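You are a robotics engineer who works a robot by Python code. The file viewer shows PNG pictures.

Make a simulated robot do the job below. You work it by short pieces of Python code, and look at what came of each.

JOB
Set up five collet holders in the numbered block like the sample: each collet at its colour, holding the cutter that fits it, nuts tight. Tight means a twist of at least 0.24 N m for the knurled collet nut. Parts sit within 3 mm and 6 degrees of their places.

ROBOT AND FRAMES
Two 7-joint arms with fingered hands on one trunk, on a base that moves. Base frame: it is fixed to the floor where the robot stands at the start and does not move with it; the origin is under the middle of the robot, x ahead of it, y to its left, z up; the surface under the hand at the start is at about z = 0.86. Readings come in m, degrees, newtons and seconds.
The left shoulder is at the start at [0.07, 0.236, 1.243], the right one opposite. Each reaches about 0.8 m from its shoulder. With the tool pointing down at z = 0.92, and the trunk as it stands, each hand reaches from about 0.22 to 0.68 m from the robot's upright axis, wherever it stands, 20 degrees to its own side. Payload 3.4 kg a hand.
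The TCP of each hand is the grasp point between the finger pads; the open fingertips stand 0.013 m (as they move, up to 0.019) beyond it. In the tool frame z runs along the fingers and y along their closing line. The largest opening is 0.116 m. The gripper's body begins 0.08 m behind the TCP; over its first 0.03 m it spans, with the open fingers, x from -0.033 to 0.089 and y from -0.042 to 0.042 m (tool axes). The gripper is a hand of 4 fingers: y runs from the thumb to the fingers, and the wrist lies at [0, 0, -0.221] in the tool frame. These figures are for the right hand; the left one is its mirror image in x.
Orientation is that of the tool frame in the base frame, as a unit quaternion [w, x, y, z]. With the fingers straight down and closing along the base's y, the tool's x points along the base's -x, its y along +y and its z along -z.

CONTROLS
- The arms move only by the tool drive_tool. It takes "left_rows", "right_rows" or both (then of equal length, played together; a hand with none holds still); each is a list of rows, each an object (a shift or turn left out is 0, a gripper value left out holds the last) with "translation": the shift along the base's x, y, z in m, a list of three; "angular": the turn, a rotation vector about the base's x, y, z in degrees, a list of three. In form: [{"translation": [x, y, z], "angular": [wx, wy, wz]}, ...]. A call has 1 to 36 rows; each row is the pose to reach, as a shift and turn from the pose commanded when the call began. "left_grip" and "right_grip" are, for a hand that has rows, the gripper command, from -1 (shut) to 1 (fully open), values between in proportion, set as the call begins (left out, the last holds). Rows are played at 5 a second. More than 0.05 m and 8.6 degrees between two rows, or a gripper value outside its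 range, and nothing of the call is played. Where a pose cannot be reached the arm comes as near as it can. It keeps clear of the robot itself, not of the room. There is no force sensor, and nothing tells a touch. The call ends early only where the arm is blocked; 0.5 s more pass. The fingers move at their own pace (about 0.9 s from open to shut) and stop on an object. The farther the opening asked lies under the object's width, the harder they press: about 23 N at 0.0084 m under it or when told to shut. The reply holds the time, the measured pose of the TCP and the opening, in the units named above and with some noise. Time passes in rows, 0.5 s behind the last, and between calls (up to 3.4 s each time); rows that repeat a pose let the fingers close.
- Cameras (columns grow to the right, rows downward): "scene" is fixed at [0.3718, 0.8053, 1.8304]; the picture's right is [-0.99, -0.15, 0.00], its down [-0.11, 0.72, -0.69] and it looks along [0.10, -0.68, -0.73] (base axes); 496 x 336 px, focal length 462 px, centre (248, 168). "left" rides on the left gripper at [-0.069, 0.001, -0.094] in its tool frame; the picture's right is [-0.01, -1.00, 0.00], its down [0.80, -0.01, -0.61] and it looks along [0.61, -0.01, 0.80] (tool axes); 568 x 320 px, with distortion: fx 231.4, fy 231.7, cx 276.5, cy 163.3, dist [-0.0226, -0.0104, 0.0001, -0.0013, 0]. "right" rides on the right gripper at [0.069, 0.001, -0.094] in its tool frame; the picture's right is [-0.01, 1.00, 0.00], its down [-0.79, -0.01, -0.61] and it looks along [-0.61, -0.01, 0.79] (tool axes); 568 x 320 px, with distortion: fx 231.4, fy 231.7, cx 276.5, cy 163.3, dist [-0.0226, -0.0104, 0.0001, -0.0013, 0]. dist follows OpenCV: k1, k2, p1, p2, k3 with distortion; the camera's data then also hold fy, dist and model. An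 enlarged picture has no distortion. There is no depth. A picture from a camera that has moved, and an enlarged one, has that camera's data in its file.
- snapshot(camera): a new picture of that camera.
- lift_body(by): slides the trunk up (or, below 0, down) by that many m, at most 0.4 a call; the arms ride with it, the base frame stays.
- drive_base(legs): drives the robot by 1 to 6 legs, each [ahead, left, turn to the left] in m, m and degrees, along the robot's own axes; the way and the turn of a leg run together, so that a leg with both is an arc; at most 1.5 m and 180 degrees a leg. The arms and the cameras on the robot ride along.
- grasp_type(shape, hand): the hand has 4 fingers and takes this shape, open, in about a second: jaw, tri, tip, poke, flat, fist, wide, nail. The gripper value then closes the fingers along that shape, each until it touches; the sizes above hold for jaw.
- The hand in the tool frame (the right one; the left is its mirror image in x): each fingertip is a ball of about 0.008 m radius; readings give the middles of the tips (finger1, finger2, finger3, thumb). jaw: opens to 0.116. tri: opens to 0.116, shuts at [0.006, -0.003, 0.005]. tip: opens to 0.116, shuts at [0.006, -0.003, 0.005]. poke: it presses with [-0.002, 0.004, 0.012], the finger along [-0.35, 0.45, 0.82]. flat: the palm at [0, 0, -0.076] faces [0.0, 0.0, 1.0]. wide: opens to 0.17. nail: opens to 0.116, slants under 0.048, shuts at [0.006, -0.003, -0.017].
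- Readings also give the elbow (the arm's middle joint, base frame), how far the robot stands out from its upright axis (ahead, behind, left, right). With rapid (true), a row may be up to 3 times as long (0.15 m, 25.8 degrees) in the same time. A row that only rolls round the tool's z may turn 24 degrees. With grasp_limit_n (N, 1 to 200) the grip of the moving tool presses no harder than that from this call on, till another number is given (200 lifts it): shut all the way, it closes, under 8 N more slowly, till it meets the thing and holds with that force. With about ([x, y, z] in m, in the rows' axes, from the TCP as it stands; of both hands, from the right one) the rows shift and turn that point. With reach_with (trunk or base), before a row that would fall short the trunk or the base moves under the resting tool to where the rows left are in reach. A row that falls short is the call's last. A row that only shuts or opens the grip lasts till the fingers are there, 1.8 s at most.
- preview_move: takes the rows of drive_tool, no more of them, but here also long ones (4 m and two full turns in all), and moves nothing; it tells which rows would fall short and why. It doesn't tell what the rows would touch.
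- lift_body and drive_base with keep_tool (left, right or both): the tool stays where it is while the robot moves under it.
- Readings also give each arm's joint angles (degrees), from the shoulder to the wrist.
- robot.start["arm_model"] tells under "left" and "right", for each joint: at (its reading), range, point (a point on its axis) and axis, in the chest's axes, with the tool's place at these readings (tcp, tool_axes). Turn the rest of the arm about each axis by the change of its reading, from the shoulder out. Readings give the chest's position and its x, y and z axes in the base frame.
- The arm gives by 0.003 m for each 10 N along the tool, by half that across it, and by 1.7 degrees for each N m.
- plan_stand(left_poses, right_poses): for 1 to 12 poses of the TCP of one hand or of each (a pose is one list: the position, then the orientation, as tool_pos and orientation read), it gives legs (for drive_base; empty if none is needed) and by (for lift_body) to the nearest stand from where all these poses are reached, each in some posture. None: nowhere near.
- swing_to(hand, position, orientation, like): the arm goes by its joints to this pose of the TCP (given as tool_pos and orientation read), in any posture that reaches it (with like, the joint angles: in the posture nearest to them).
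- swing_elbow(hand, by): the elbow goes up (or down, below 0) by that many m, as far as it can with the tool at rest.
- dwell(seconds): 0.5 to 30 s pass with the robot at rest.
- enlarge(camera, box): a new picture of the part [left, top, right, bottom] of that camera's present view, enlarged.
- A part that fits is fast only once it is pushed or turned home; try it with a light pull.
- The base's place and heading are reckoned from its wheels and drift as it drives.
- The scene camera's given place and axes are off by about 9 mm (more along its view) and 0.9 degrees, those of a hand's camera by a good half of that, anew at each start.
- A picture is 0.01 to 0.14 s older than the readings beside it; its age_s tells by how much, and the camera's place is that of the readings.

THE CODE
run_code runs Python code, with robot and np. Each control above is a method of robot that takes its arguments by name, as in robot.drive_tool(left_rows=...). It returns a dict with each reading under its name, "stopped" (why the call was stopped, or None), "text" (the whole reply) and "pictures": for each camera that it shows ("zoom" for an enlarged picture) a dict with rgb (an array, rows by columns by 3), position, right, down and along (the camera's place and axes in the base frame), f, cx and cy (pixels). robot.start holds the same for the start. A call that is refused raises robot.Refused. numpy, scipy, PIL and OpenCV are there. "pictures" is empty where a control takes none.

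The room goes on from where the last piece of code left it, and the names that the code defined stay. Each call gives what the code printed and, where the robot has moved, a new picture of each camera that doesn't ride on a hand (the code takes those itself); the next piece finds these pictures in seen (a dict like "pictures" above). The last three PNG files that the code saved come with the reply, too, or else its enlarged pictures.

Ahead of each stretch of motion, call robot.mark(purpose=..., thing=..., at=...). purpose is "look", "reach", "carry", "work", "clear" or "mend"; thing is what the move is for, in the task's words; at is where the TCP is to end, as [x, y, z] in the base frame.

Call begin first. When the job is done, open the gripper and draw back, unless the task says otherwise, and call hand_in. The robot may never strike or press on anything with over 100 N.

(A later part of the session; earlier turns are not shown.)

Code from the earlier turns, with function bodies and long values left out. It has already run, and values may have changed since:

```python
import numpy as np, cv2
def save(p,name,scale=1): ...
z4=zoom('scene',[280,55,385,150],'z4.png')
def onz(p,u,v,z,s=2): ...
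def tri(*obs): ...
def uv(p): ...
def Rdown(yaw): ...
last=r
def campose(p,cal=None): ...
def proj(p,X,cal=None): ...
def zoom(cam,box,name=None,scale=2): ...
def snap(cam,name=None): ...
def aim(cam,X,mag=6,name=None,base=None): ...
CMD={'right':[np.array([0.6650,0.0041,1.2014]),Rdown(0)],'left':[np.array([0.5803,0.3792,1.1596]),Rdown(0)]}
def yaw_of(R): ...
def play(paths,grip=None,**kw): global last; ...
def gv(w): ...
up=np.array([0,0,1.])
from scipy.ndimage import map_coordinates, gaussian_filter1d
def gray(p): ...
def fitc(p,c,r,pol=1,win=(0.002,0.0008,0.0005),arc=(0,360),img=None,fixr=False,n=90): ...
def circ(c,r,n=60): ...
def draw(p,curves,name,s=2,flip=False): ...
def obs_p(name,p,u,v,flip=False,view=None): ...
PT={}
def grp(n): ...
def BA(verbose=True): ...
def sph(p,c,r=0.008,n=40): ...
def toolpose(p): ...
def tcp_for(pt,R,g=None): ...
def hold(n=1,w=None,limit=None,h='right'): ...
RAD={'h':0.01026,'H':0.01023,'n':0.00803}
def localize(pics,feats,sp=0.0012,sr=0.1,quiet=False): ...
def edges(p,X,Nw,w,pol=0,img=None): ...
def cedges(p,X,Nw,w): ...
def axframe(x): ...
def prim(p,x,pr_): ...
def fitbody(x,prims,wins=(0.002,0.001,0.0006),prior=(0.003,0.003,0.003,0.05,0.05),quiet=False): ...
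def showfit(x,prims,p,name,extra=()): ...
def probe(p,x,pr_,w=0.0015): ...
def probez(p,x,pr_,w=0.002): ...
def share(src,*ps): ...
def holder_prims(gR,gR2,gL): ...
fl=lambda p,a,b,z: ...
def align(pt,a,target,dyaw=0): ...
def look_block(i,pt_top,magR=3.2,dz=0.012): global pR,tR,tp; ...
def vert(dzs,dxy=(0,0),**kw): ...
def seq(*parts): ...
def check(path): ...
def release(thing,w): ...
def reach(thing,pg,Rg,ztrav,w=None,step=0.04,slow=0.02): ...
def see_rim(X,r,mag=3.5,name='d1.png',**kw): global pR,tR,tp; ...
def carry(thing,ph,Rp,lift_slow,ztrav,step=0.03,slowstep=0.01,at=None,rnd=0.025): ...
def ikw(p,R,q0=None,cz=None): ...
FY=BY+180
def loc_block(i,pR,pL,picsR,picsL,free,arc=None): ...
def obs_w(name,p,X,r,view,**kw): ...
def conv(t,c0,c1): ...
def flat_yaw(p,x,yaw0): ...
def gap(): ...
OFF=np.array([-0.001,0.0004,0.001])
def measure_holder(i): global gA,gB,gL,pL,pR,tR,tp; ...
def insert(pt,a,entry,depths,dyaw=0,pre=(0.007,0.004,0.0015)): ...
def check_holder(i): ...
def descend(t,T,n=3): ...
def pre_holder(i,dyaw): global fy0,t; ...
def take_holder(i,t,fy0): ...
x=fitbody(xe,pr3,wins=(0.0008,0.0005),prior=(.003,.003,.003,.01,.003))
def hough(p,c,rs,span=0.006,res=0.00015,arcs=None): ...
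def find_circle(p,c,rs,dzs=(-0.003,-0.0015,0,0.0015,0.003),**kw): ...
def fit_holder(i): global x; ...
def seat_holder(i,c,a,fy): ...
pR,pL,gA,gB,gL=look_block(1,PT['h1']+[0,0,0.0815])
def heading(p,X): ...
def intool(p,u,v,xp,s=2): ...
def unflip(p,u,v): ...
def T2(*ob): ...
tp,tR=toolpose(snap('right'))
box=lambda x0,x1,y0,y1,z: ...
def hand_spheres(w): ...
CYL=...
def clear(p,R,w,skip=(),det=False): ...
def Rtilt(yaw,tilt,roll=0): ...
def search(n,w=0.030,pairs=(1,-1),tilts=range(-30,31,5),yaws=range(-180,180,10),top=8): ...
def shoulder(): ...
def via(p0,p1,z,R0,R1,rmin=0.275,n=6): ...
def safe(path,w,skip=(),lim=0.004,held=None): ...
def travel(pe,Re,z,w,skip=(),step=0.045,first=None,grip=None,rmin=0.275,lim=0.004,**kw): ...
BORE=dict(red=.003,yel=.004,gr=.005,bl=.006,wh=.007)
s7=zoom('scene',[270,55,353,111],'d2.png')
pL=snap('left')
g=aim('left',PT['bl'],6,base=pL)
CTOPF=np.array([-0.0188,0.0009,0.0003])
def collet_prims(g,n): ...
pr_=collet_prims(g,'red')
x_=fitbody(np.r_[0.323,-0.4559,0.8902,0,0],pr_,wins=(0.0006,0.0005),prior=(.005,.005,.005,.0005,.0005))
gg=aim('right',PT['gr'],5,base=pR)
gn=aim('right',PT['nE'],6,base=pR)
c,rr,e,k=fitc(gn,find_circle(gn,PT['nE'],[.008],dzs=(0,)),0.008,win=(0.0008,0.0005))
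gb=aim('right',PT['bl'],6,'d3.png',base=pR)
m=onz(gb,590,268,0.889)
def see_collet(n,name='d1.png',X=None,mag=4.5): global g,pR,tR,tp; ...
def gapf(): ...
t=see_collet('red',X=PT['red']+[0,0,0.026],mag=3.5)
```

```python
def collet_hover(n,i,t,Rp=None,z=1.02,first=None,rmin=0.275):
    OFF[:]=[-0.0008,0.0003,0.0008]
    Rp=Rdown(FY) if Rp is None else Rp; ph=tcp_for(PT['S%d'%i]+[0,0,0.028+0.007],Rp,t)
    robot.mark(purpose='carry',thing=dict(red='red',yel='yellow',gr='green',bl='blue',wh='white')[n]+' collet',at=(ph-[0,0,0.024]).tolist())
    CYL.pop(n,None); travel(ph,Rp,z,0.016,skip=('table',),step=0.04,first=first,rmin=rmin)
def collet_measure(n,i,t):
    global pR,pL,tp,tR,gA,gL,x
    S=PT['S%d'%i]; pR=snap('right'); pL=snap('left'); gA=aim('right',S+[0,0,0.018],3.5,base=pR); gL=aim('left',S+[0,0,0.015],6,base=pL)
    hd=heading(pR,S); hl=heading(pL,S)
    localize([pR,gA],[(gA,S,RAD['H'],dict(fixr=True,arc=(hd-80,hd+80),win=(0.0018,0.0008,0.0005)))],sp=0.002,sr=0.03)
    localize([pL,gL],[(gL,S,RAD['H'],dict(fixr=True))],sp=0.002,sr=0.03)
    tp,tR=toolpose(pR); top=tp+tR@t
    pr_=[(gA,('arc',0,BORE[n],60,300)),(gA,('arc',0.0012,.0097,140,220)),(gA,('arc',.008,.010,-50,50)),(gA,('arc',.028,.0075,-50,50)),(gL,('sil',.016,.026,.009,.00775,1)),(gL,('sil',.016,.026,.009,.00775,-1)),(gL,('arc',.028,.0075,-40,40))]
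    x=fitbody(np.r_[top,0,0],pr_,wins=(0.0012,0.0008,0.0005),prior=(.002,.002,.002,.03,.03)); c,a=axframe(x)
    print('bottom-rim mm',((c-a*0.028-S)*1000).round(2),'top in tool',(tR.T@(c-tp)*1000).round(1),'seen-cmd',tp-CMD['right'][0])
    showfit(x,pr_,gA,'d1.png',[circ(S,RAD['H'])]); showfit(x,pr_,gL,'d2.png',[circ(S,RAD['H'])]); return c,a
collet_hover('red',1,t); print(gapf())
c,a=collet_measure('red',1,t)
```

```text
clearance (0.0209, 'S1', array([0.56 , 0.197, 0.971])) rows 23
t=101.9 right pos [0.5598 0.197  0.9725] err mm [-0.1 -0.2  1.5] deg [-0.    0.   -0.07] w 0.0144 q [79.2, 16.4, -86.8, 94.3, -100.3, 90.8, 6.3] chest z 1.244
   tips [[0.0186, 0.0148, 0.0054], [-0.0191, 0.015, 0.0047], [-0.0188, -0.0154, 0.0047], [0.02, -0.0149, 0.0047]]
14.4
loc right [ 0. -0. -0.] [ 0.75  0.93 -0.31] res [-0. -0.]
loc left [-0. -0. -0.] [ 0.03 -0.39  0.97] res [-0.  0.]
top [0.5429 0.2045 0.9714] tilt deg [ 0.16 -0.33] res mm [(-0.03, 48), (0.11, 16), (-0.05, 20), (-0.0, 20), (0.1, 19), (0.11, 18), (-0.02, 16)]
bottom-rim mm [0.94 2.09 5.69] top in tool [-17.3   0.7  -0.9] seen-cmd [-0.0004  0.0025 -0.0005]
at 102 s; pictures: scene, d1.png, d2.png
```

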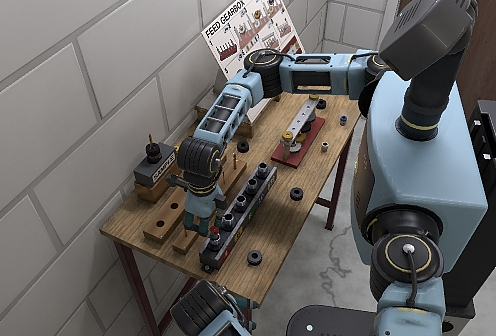

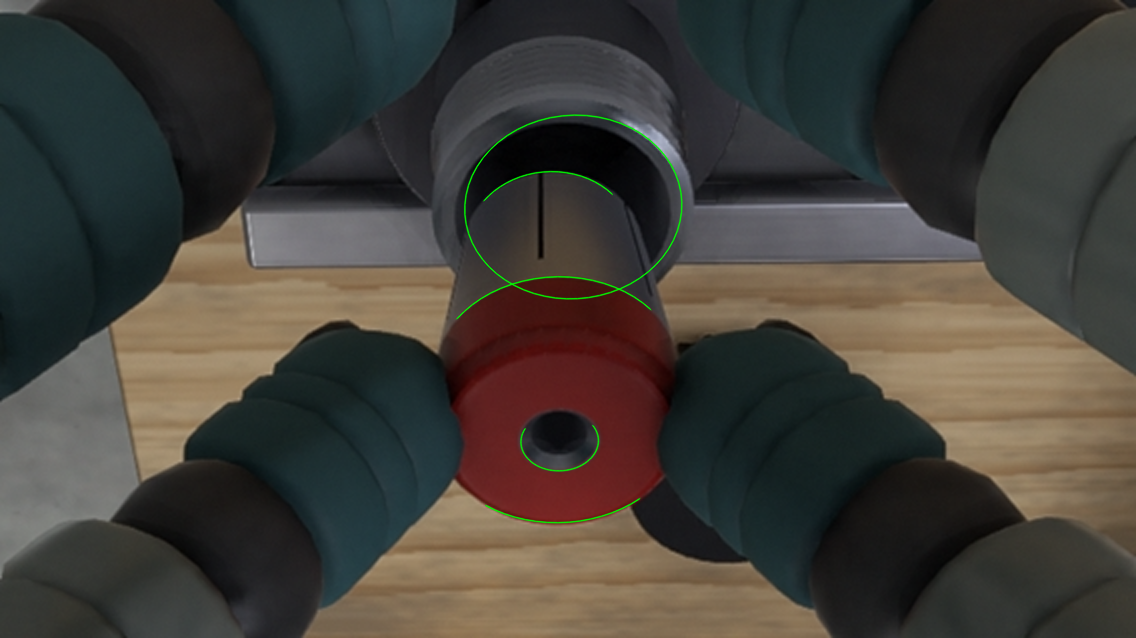

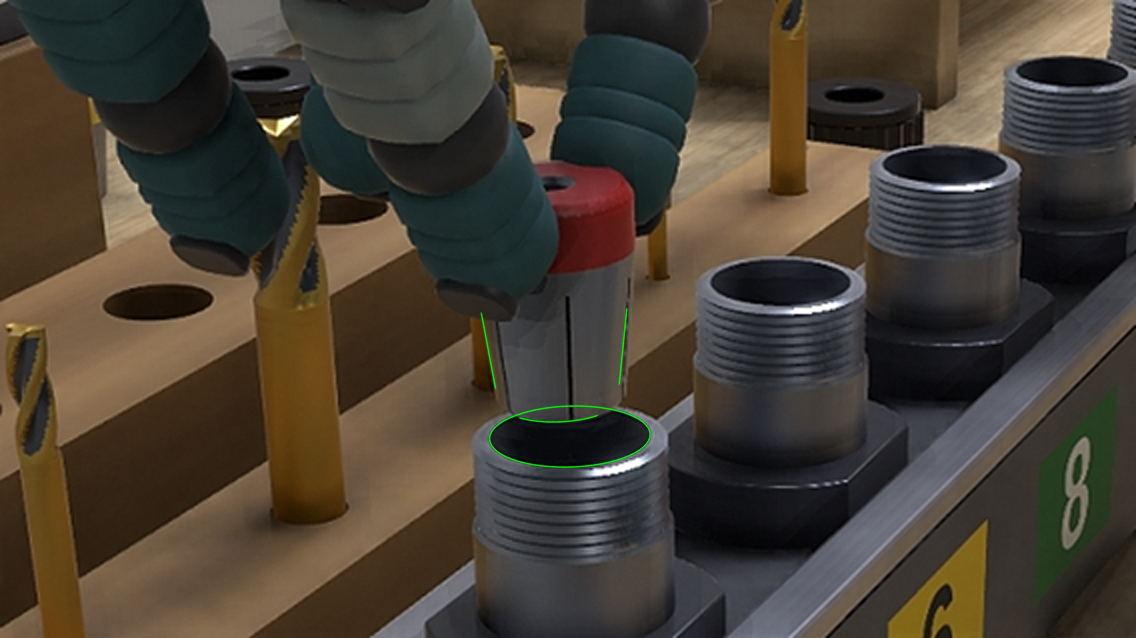

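```python
def nose_centre(g,S,half=75):
    """bore centre of a seated holder from the arcs that face the camera"""
    best=None; hd=np.radians(heading(g,S)); a_=hd+np.radians(np.linspace(-half,half,40)); e=np.stack([np.cos(a_),np.sin(a_),0*a_],1); im=cv2.GaussianBlur(np.sqrt(gray(g)+4),(0,0),1.0)
    gs=np.arange(-0.003,0.00301,0.00015); C=S+np.stack(list(np.meshgrid(gs,gs))+[np.zeros((len(gs),len(gs)))],-1).reshape(-1,3); sc=0
    for r,sg in ((RAD['H'],1),(0.0115,0)):
        v=[map_coordinates(im,proj(g,C[:,None]+e[None]*(r+d))[...,::-1].transpose(2,0,1),order=1) for d in (-0.00025,0.00025)]
        d=v[1]-v[0]; sc=sc+(np.sign(d)*np.sqrt(abs(d)) if sg else 0.5*np.sqrt(abs(d))).sum(1)
    return C[sc.argmax()]
def loc_nose(pics,g,S,half=75):
    for k in range(2):
        c=nose_centre(g,S,half); o,R=campose(pics[0],np.zeros(6))
        for p_ in pics: p_['fix']=(o+(S-c),R)
        if k==0: print('nose shift',((S-c)*1000).round(2))
def collet_measure(n,i,t,new=True):
    global pR,pL,tp,tR,gA,gL,x
    S=PT['S%d'%i]
    if new: pR=snap('right'); pL=snap('left'); gA=aim('right',S+[0,0,0.018],3.5,base=pR); gL=aim('left',S+[0,0,0.015],6,base=pL)
    loc_nose([pR,gA],gA,S); localize([pL,gL],[(gL,S,RAD['H'],dict(fixr=True))],sp=0.002,sr=0.03)
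    tp,tR=toolpose(pR); top=tp+tR@t
    pr_=[(gA,('arc',0,BORE[n],60,300)),(gA,('arc',0.0012,.0097,140,220)),(gA,('arc',.008,.010,-50,50)),(gA,('arc',.028,.0075,-50,50)),(gL,('sil',.016,.026,.009,.00775,1)),(gL,('sil',.016,.026,.009,.00775,-1)),(gL,('arc',.028,.0075,-40,40))]
    x=fitbody(np.r_[top,0,0],pr_,wins=(0.0012,0.0008,0.0005),prior=(.002,.002,.002,.03,.03)); c,a=axframe(x)
    print('bottom-rim mm',((c-a*0.028-S)*1000).round(2),'top in tool',(tR.T@(c-tp)*1000).round(1),'seen-cmd',tp-CMD['right'][0])
    showfit(x,pr_,gA,'d1.png',[circ(S,RAD['H'])]); showfit(x,pr_,gL,'d2.png',[circ(S,RAD['H'])]); return c,a
c,a=collet_measure('red',1,t,new=False)
def drop_collet(n,i,c,a,w=0.030):
    S=PT['S%d'%i]; a=a if np.degrees(np.arccos(a[2]))>1.5 else up
    b=axframe(x)[0]-axframe(x)[1]*0.028; assert np.linalg.norm((b-S)[:2])<0.004
    insert(b,a,S,np.array([3,9,13,15])/1000,pre=(0.003,))
    release(n+' collet',w)
drop_collet('red',1,c,a)
pL=snap('left'); gL=aim('left',PT['S1']+[0,0,0.005],6,base=pL); draw(gL,[circ(PT['S1']+[0,0,dz],0.01) for dz in (0.005,)],'d3.png',flip=True)
```

```text
nose shift [ 0.45 -1.2   0.  ]
loc left [-0. -0. -0.] [-0.   -0.01  0.01] res [-0.  0.]
top [0.5431 0.2035 0.971 ] tilt deg [-0.03 -0.34] res mm [(-0.01, 48), (0.18, 16), (-0.01, 20), (-0.02, 20), (0.12, 19), (0.14, 18), (0.02, 16)]
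bottom-rim mm [1.16 1.01 5.26] top in tool [-17.6   0.7  -0.4] seen-cmd [ 0.      0.0013 -0.0005]
t=103.4 right pos [0.5589 0.1956 0.9528] err mm [ 0.1 -0.6  2.1] deg [-0.09  0.13 -0.2 ] w 0.0143 q [77.5, 16.7, -88.3, 94.1, -102.1, 88.9, 6.2] chest z 1.244
   tips [[0.0186, 0.0148, 0.0054], [-0.0191, 0.015, 0.0047], [-0.0188, -0.0154, 0.0047], [0.02, -0.0149, 0.0047]]
t=104.1 right pos [0.5588 0.1957 0.953 ] err mm [ 0.  -0.5  2.3] deg [-0.09  0.13 -0.2 ] w 0.0302 q [77.5, 16.7, -88.3, 94.1, -102.0, 88.8, 6.2] chest z 1.244
   tips [[0.0194, 0.0225, 0.0054], [-0.0184, 0.0206, 0.0044], [-0.0184, -0.0205, 0.0035], [0.0189, -0.0227, 0.0048]]
at 104 s; pictures: scene, d1.png, d2.png, d3.png
```

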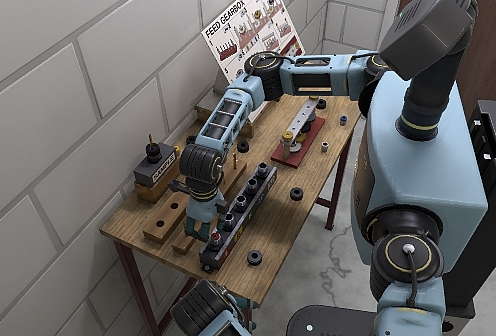

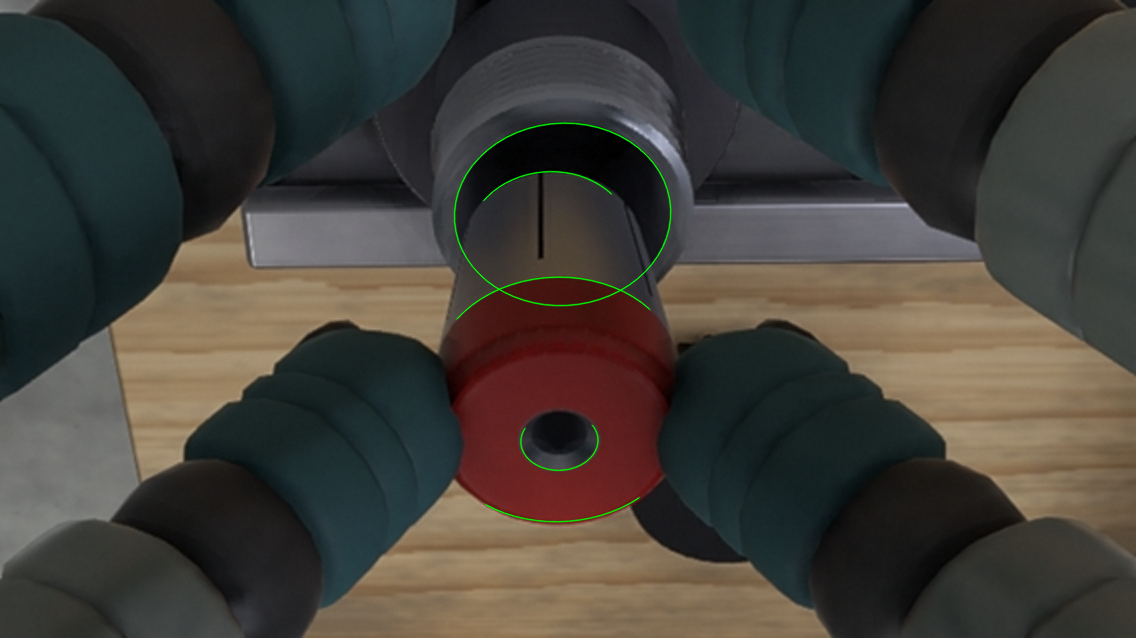

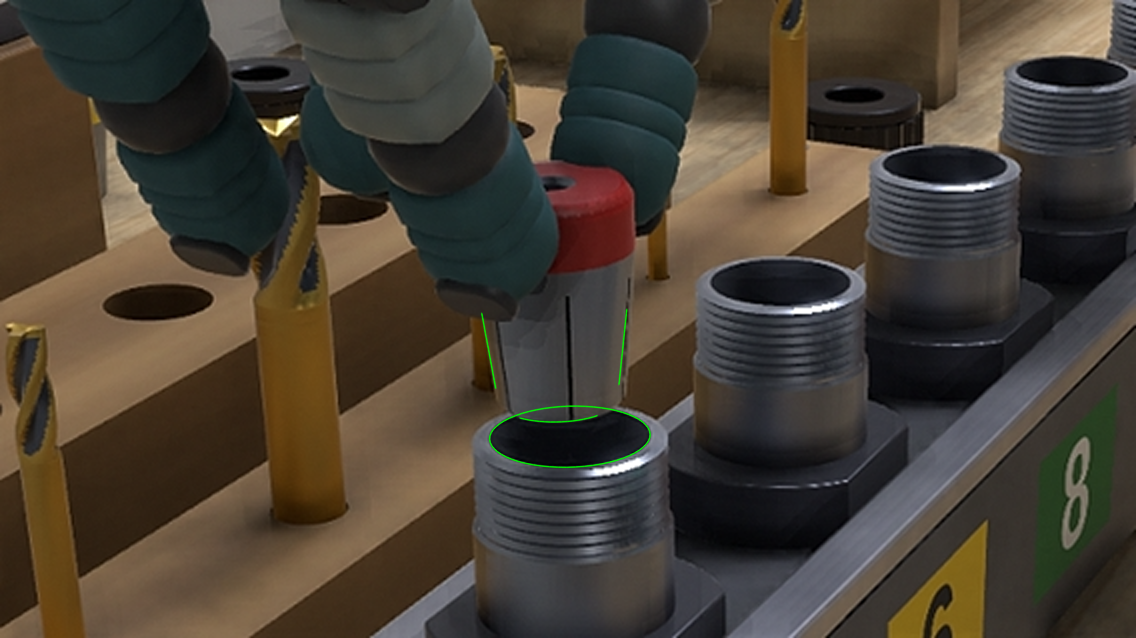

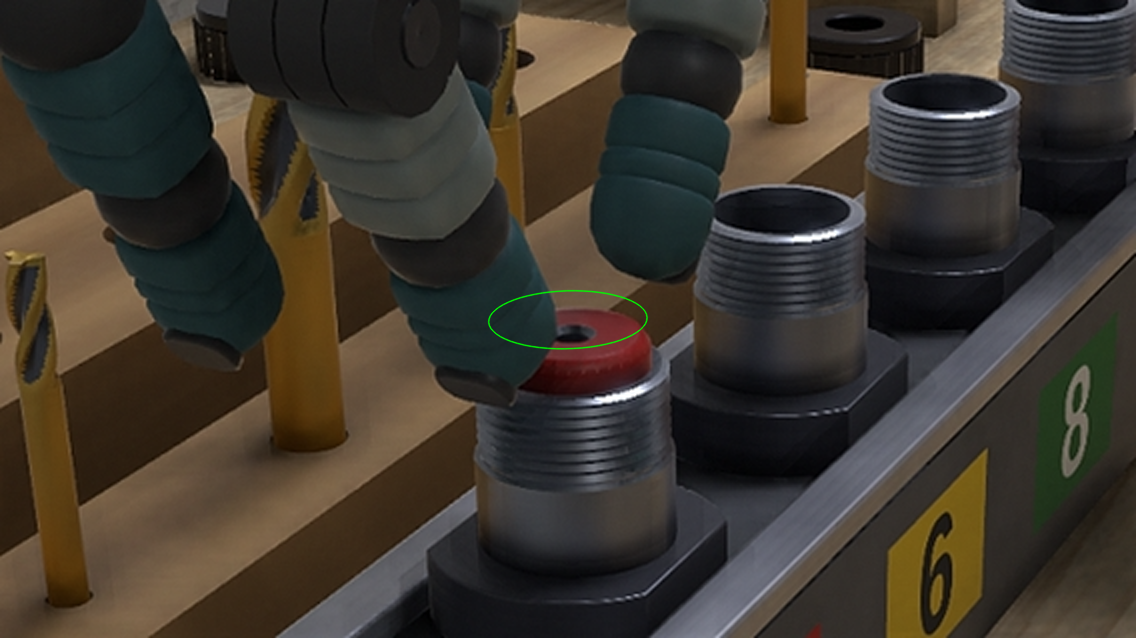

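```python
CYL['S1']=(*uv(PT['h1'])[:2],.013,.942)
PT['bl']=np.array([0.2418,-0.3269,0.8885]); CYL['bl']=(*uv(PT['bl'])[:2],.0105,.891)
PT['gr'][2]=0.8895
def search(n,w=0.030,pairs=(1,-1),tilts=range(-30,31,5),yaws=range(-180,180,10),top=8):
    out=[]
    for pair in pairs:
        for yaw in yaws:
            for tilt in tilts:
                R=Rtilt(yaw,tilt); p=np.r_[PT[n][:2],0.886]-R@[pair*.019,0,.005]
                out.append((round(float(min(clear(p+[0,0,dz],R,w,(n,)) for dz in (0,0.03,0.06))*1000),1),pair,yaw,tilt))
    out.sort(reverse=True)
    for o in out[:top]:
        R=Rtilt(o[2],o[3]); p=np.r_[PT[n][:2],0.886]-R@[o[1]*.019,0,.005]; print(o,clear(p,R,w,(n,),True),ikw(p,R,[85,70,-97,80,-95,80,0]))
search('gr',w=0.030,pairs=(1,),tilts=(0,5,10,15),yaws=range(100,220,10),top=6)
search('gr',w=0.030,pairs=(-1,),tilts=(-15,-10,-5,0,5,10),yaws=range(-180,180,10),top=6)
gg2=aim('scene',PT['gr'],6,'d1.png')
```

```text
(5.0, 1, 140, 5) [('gear', 5.0), ('pinion', 7.4), ('table', 11.7)] (array([ 58.6, 107.2, -97. ,  77.9, -71.1,  51.5, -85.5]), np.float64(0.0))
(5.0, 1, 130, 15) [('gear', 5.0), ('table', 5.2), ('pinion', 6.7)] (array([ 53.2, 112.4, -97. ,  89.3, -80.4,  36. , -64.5]), np.float64(0.0))
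(5.0, 1, 130, 10) [('gear', 5.0), ('pinion', 6.7), ('table', 8.4)] (array([ 56.6, 110. , -97. ,  84.5, -76.5,  44.2, -69.4]), np.float64(0.0))
(5.0, 1, 130, 5) [('gear', 5.0), ('pinion', 6.7), ('stand', 10.2)] (array([ 59.3, 107.1, -97. ,  79. , -73.6,  52. , -73.2]), np.float64(0.0))
(5.0, 1, 130, 0) [('gear', 5.0), ('poster', 5.9), ('pinion', 6.7)] (array([ 61.3, 103.5, -97. ,  72.6, -71.2,  59.4, -76.6]), np.float64(0.0))
(5.0, 1, 120, 15) [('gear', 5.0), ('table', 5.2), ('pinion', 7.8)] (array([ 55.1, 111.7, -97. ,  90.4, -87.3,  39. , -48.6]), np.float64(0.0))
(6.1, -1, -20, 10) [('gear', 6.1), ('pinion', 6.1), ('poster', 12.1)] (array([ 64. ,  94.9, -97. ,  59.5, -73.4,  72.8,  70.9]), np.float64(0.0))
(5.3, -1, -30, 10) [('gear', 5.3), ('pinion', 10.3), ('poster', 12.8)] (array([ 63.7,  94.6, -97. ,  58.3, -71.2,  73.3,  79.3]), np.float64(0.0))
(5.3, -1, -30, 5) [('gear', 5.3), ('pinion', 10.0), ('table', 15.0)] (array([ 62.6,  99.3, -97. ,  65.4, -70.9,  66.5,  81. ]), np.float64(0.0))
(5.3, -1, -30, 0) [('gear', 5.3), ('pinion', 9.7), ('table', 15.0)] (array([ 60.7, 103.5, -97. ,  71.4, -70. ,  59.2,  81.9]), np.float64(0.0))
(5.0, -1, -20, 5) [('pinion', 5.0), ('gear', 6.1), ('table', 15.0)] (array([ 62.6,  99.3, -97. ,  65.4, -71.8,  66.3,  71.4]), np.float64(0.0))
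(5.0, -1, -40, 10) [('gear', 5.0), ('stand', 6.5), ('pinion', 7.9)] (array([ 63.4,  94.4, -97. ,  57.4, -69. ,  73.5,  87.9]), np.float64(0.0))
at 104 s; pictures: d1.png
```

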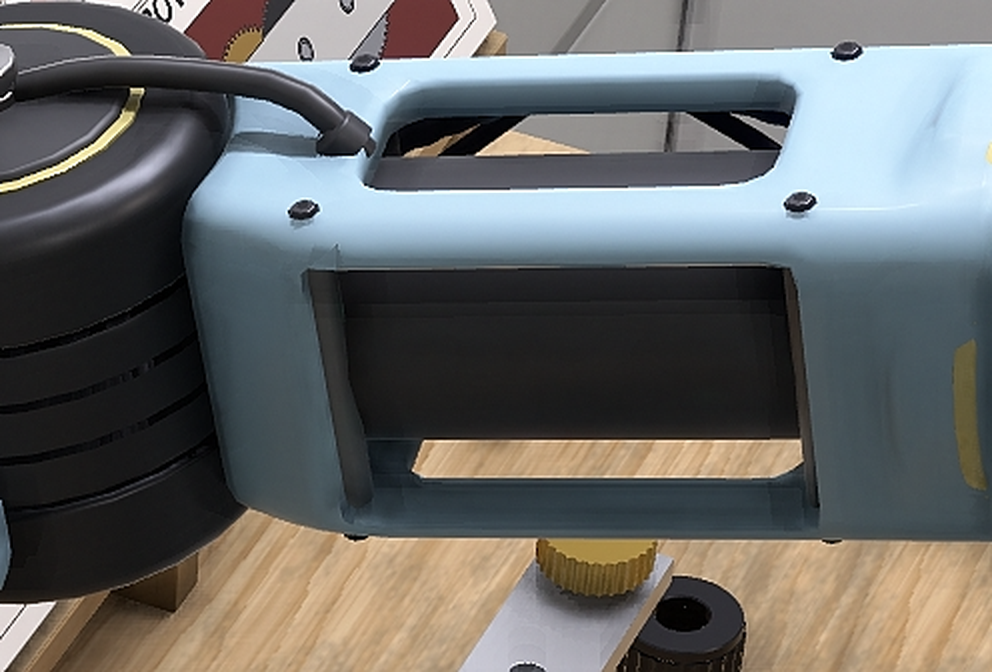

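```python
PINN=np.array([0.0191,0.0009,0.005]); PINF=np.array([-0.0188,0.0008,0.005])
def ctop(pin,R): return pin+R.T@np.array([0,0,0.0047])
OFF[:]=[-0.001,-0.0018,0]
Rg=Rtilt(125,8); CT=ctop(PINN,Rg); pg=tcp_for(PT['gr'],Rg,CT); print(clear(pg+OFF,Rg,0.03,('gr',),True))
robot.mark(purpose='reach',thing='green collet',at=pg.tolist())
travel(pg+[0,0,0.028],Rg,1.005,0.030,skip=('S1','gr'))
t=see_collet('gr'); save(pR,'r.png',2); s8=aim('scene',PT['gr']+[0,0,.02],6,'d2.png')
```

```text
[('gear', 3.8), ('pinion', 7.4), ('stand', 8.0)]
clearance (0.0154, 'stand', array([ 0.362, -0.493,  0.915])) rows 21
t=109.5 right pos [ 0.3594 -0.4964  0.9145] err mm [-2.8 -3.8 -0.6] deg [-0.03  0.13 -0.04] w 0.0298 q [78.1, 114.2, -102.9, 86.5, -87.3, 59.5, -62.7] chest z 1.2396
   tips [[0.0194, 0.0225, 0.0054], [-0.0195, 0.0233, 0.0047], [-0.0191, -0.0228, 0.0049], [0.0189, -0.0227, 0.0048]]
top [ 0.371  -0.5097  0.8899] tilt deg [0. 0.] res mm [(-0.03, 48), (0.02, 22), (0.04, 24), (-0.05, 20), (0.0, 20)]
in tool [16.41 -1.7  26.93] seen-cmd [-0.004  -0.0017 -0.0008]
at 110 s; pictures: scene, d1.png, r.png, d2.png
```

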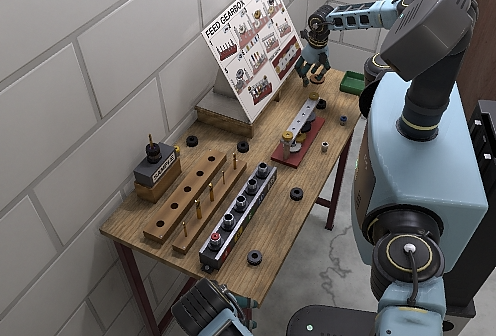

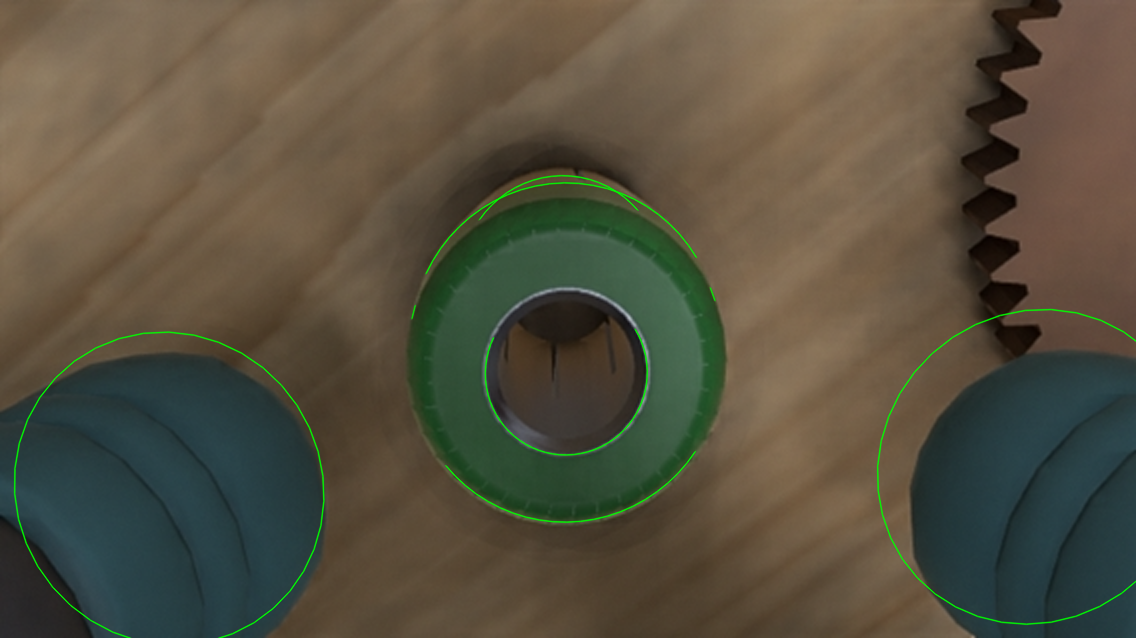

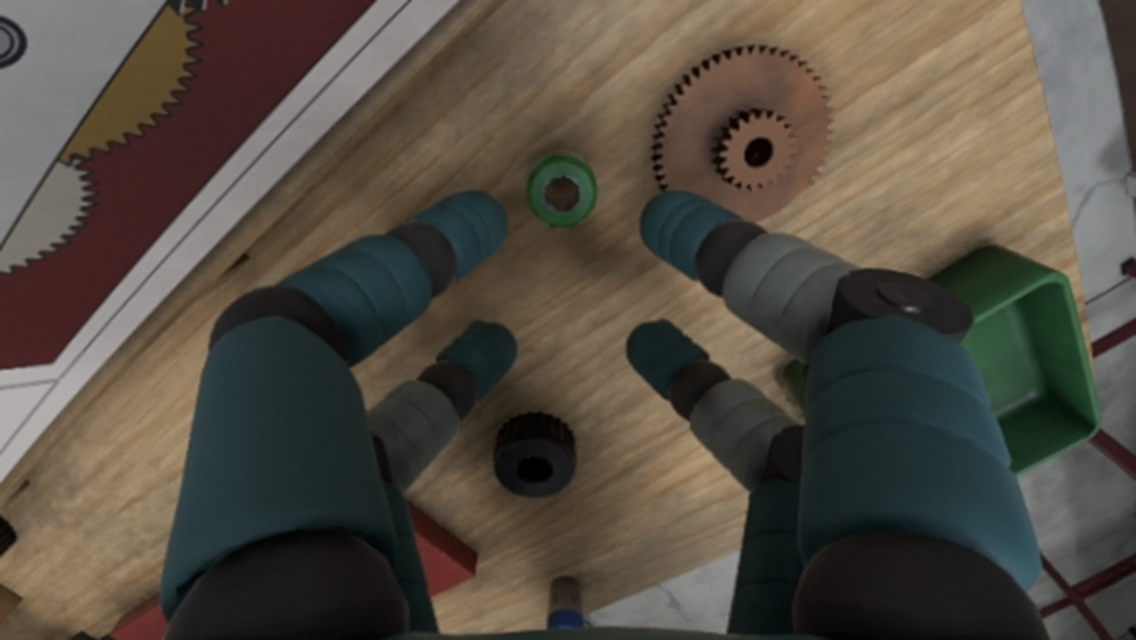

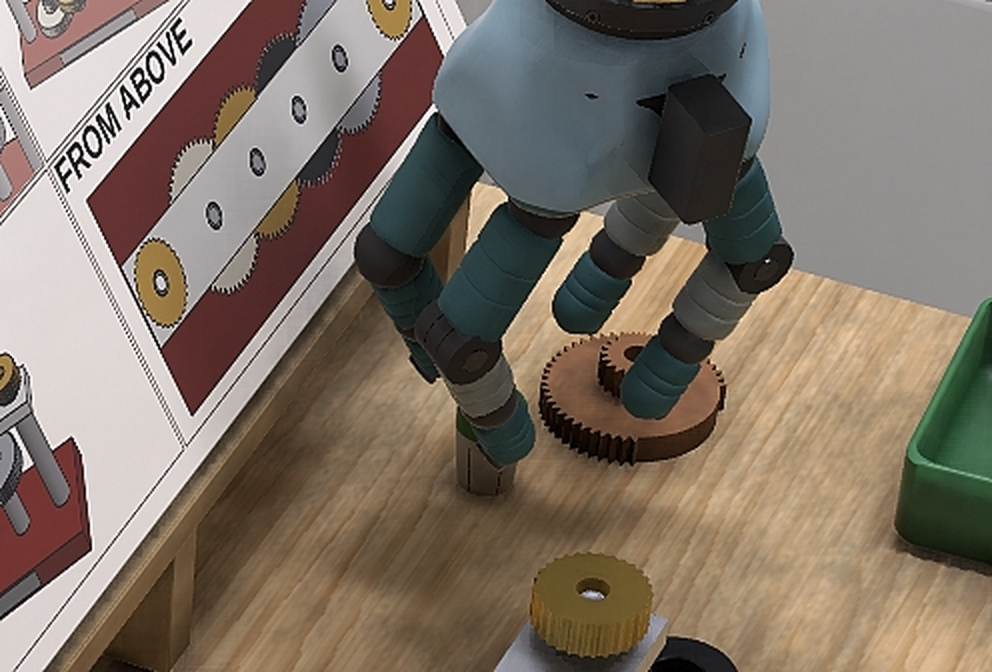

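```python
def collet_prims(g,n): return [(g,('arc',0,BORE[n],60,300)),(g,('arc',0.0012,.0097,125,235)),(g,('arc',.007,.0099,-60,60)),(g,('arc',.028,.0075,-50,50)),(g,('sil',.003,.007,.0099,.0099,1)),(g,('sil',.003,.007,.0099,.0099,-1))]
def grab_collet(n,t,CT):
    X=tp+tR@t; descend(t,CT); t2=see_collet(n,X=X,mag=3.5,name='d3.png'); print('miss',((t2-CT)*1000).round(2))
    assert np.abs((t2-CT)[:2]).max()<0.0016 and abs((t2-CT)[2])<0.0025
    hold(2,w=0.014); print('far',gapf(),'near',gap()); return t2
t=grab_collet('gr',t,CT)
collet_hover('gr',3,t,Rtilt(FY,8),first=(0.02,0.008)); print(gap())
c,a=collet_measure('gr',3,t)
```

```text
t=110.6 right pos [ 0.3641 -0.4939  0.89  ] err mm [-0.4 -2.4  1.7] deg [-0.03  0.13 -0.04] w 0.0298 q [77.4, 111.1, -106.9, 84.3, -86.1, 55.0, -62.3] chest z 1.2397
   tips [[0.0194, 0.0225, 0.0054], [-0.0195, 0.0233, 0.0047], [-0.0191, -0.0228, 0.0049], [0.0189, -0.0227, 0.0048]]
top [ 0.3703 -0.5114  0.8889] tilt deg [0. 0.] res mm [(-0.04, 48), (0.18, 22), (0.21, 24), (-0.08, 20), (-0.0, 20)]
in tool [18.51  3.34  1.39] seen-cmd [-0.0021 -0.0029 -0.0006]
miss [-1.24  2.44  1.04]
Traceback (most recent call last):
  File "code75", line 7, in <module>
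    t=grab_collet('gr',t,CT)
  File "code75", line 5, in grab_collet
    assert np.abs((t2-CT)[:2]).max()<0.0016 and abs((t2-CT)[2])<0.0025
           ^^^^^^^^^^^^^^^^^^^^^^^^^^^^^^^^^^^^^^^^^^^^^^^^^^^^^^^^^^^
AssertionError
at 111 s; pictures: scene, d3.png
```

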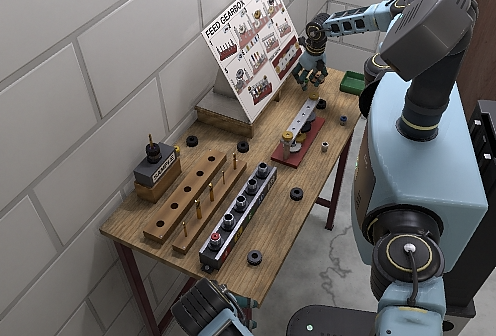

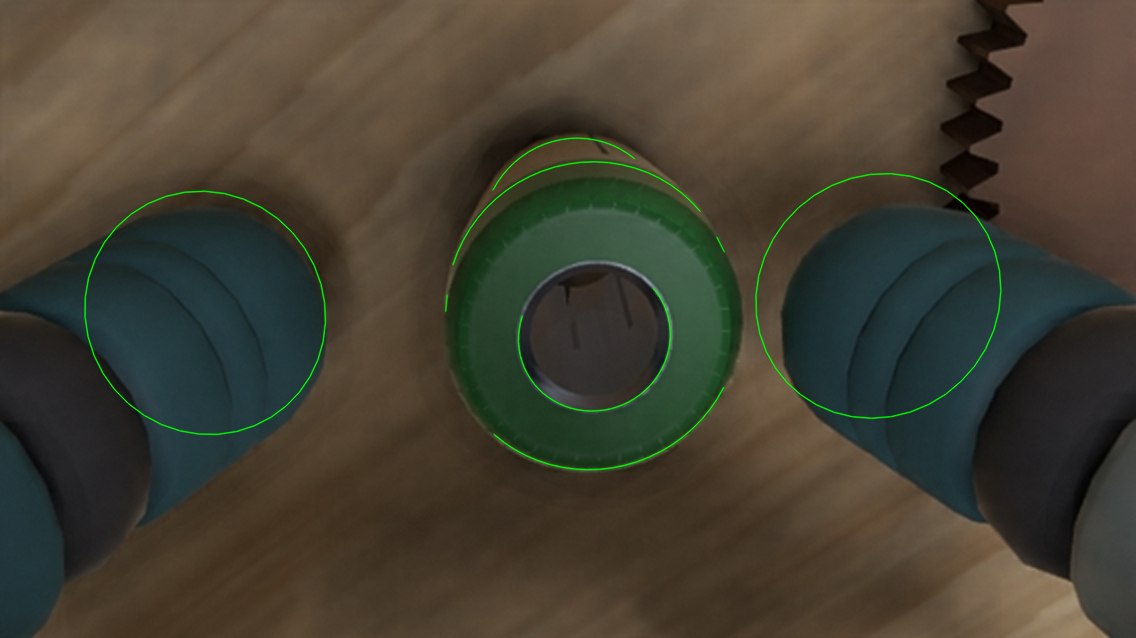

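```python
def nudge(t,T):
    d=tR@(t-T); play({'right':[(CMD['right'][0]+d,CMD['right'][1])]})
def grab_collet(n,t,CT,down=True):
    X=tp+tR@t
    if down: descend(t,CT)
    t2=see_collet(n,X=X,mag=3.5,name='d3.png'); print('miss',((t2-CT)*1000).round(2))
    assert np.abs(t2-CT).max()<0.0045
    if np.abs((t2-CT)[:2]).max()>0.0014 or abs((t2-CT)[2])>0.002:
        X=tp+tR@t2; nudge(t2,CT); t2=see_collet(n,X=X,mag=3.5,name='d3.png'); print('miss',((t2-CT)*1000).round(2)); assert np.abs(t2-CT).max()<0.002
    hold(2,w=0.014); print('far',gapf(),'near',gap()); return t2
t=grab_collet('gr',np.array([0.0185,0.0033,0.0014]),CT,down=False)
collet_hover('gr',3,t,Rtilt(FY,8),first=(0.02,0.008)); print(gap())
c,a=collet_measure('gr',3,t)
```

```text
top [ 0.3703 -0.5114  0.8889] tilt deg [0. 0.] res mm [(-0.05, 48), (0.02, 22), (0.23, 24), (-0.08, 20), (-0.01, 20)]
in tool [18.52  3.31  1.35] seen-cmd [-0.0021 -0.0029 -0.0006]
miss [-1.23  2.41  1.01]
t=111.1 right pos [ 0.3601 -0.494   0.888 ] err mm [-1.8 -2.   0.9] deg [-0.03  0.13 -0.04] w 0.0298 q [77.3, 111.5, -107.1, 84.5, -86.1, 54.6, -62.5] chest z 1.2397
   tips [[0.0194, 0.0225, 0.0054], [-0.0195, 0.0233, 0.0047], [-0.0191, -0.0228, 0.0049], [0.0189, -0.0227, 0.0048]]
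top [ 0.3705 -0.5095  0.8898] tilt deg [0. 0.] res mm [(-0.06, 47), (0.06, 22), (0.23, 24), (-0.03, 20), (0.01, 20)]
in tool [20.48  0.4   0.12] seen-cmd [-0.0027 -0.0006 -0.    ]
miss [ 0.73 -0.5  -0.23]
t=112.8 right pos [ 0.3602 -0.4939  0.8884] err mm [-1.7 -1.9  1.3] deg [-0.03  0.13 -0.04] w 0.0141 q [77.3, 111.5, -107.1, 84.5, -86.1, 54.6, -62.5] chest z 1.2397
   tips [[0.0183, 0.0161, 0.0049], [-0.0181, 0.0093, 0.0028], [-0.0191, -0.009, 0.0024], [0.0196, -0.0161, 0.0051]]
far 2.3 near 16.2
clearance (0.0108, 'gear', array([ 0.362, -0.492,  0.89 ])) rows 24
t=118.8 right pos [0.483  0.0855 0.9721] err mm [ 0.2 -2.6  2.9] deg [ 0.18  0.06 -0.22] w 0.014 q [76.2, 42.3, -87.6, 130.7, -110.1, 93.5, 16.6] chest z 1.2418
   tips [[0.0195, 0.0151, 0.0036], [-0.0195, 0.0154, 0.005], [-0.0187, -0.0147, 0.004], [0.019, -0.0151, 0.0053]]
14.2
nose shift [1.5  1.05 0.  ]
loc left [-0. -0.  0.] [ 0.68 -0.19  0.73] res [0. 0.]
top [0.5032 0.0809 0.9738] tilt deg [-3.91  1.64] res mm [(-0.02, 45), (0.2, 16), (0.04, 20), (0.08, 18), (-0.07, 19), (-0.02, 20), (0.01, 15)]
bottom-rim mm [ 3.98 -1.41  8.1 ] top in tool [19.7  0.5 -0.1] seen-cmd [ 0.0022 -0.0004  0.0017]
at 119 s; pictures: scene, d3.png, d1.png, d2.png
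```

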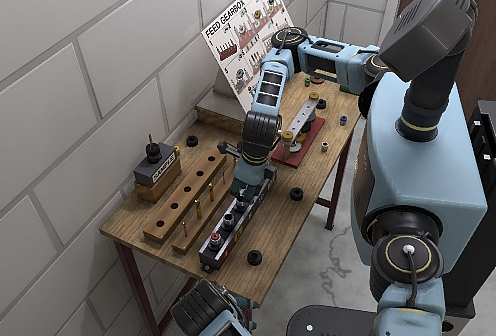

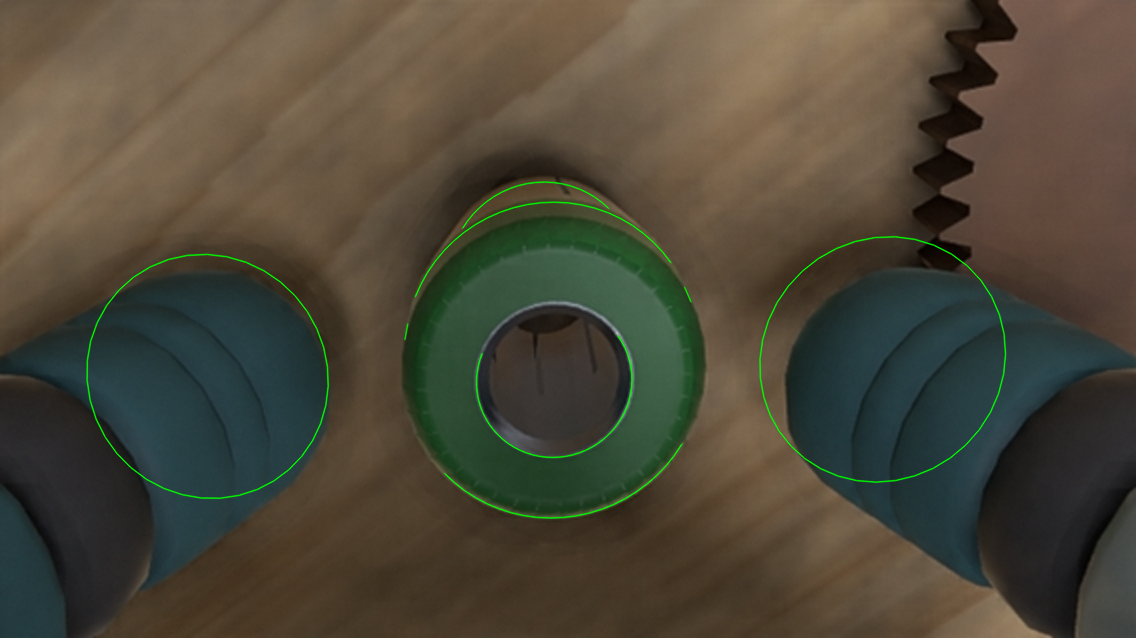

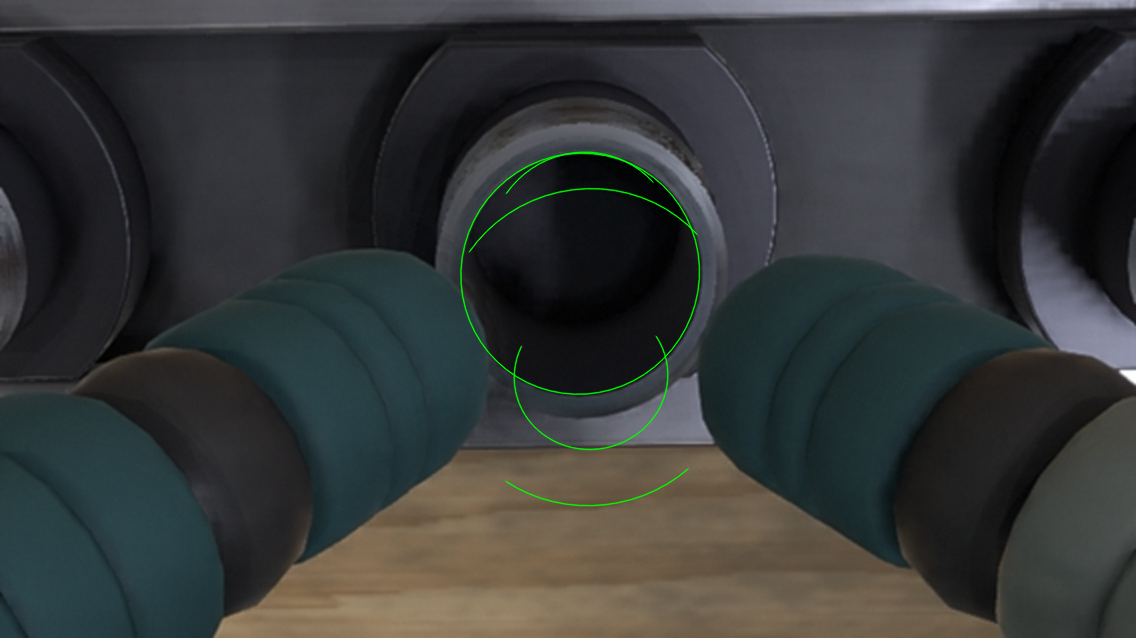

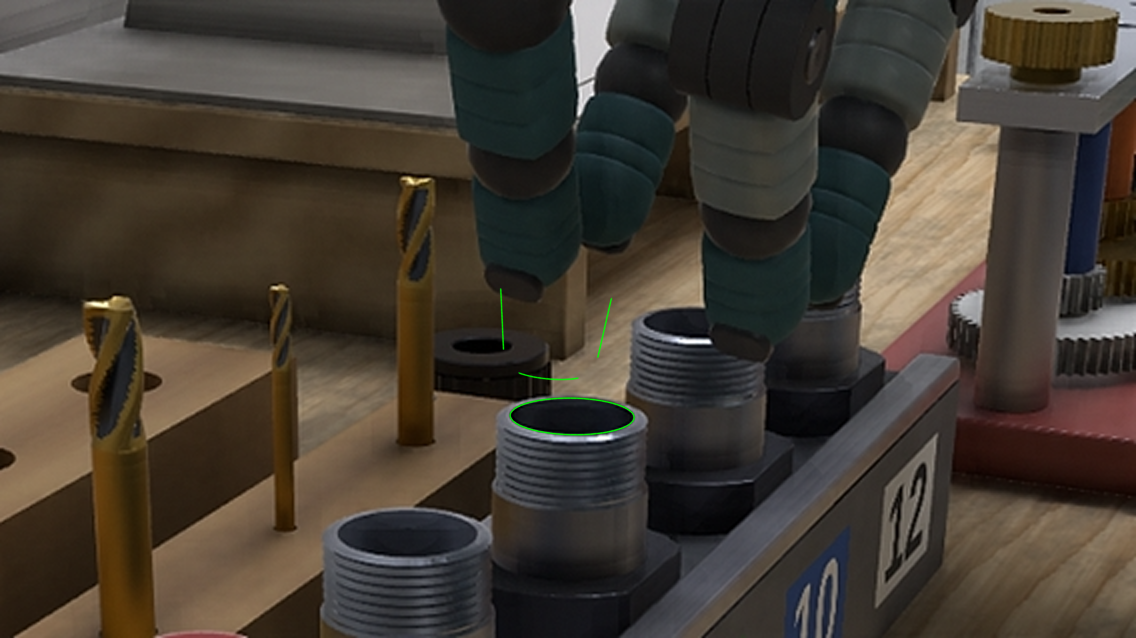

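```python
s6=zoom('scene',[260,50,385,150],'d1.png')
s7=aim('scene',PT['gr'],6,'d2.png'); draw(s7,[circ(PT['gr'],0.005)],'d2.png')
pL=snap('left'); g=aim('left',[0.42,-0.2,0.9],3,base=pL); draw(g,[],'d3.png',flip=True)
```

```text
at 119 s; pictures: d1.png, d2.png, d3.png
```

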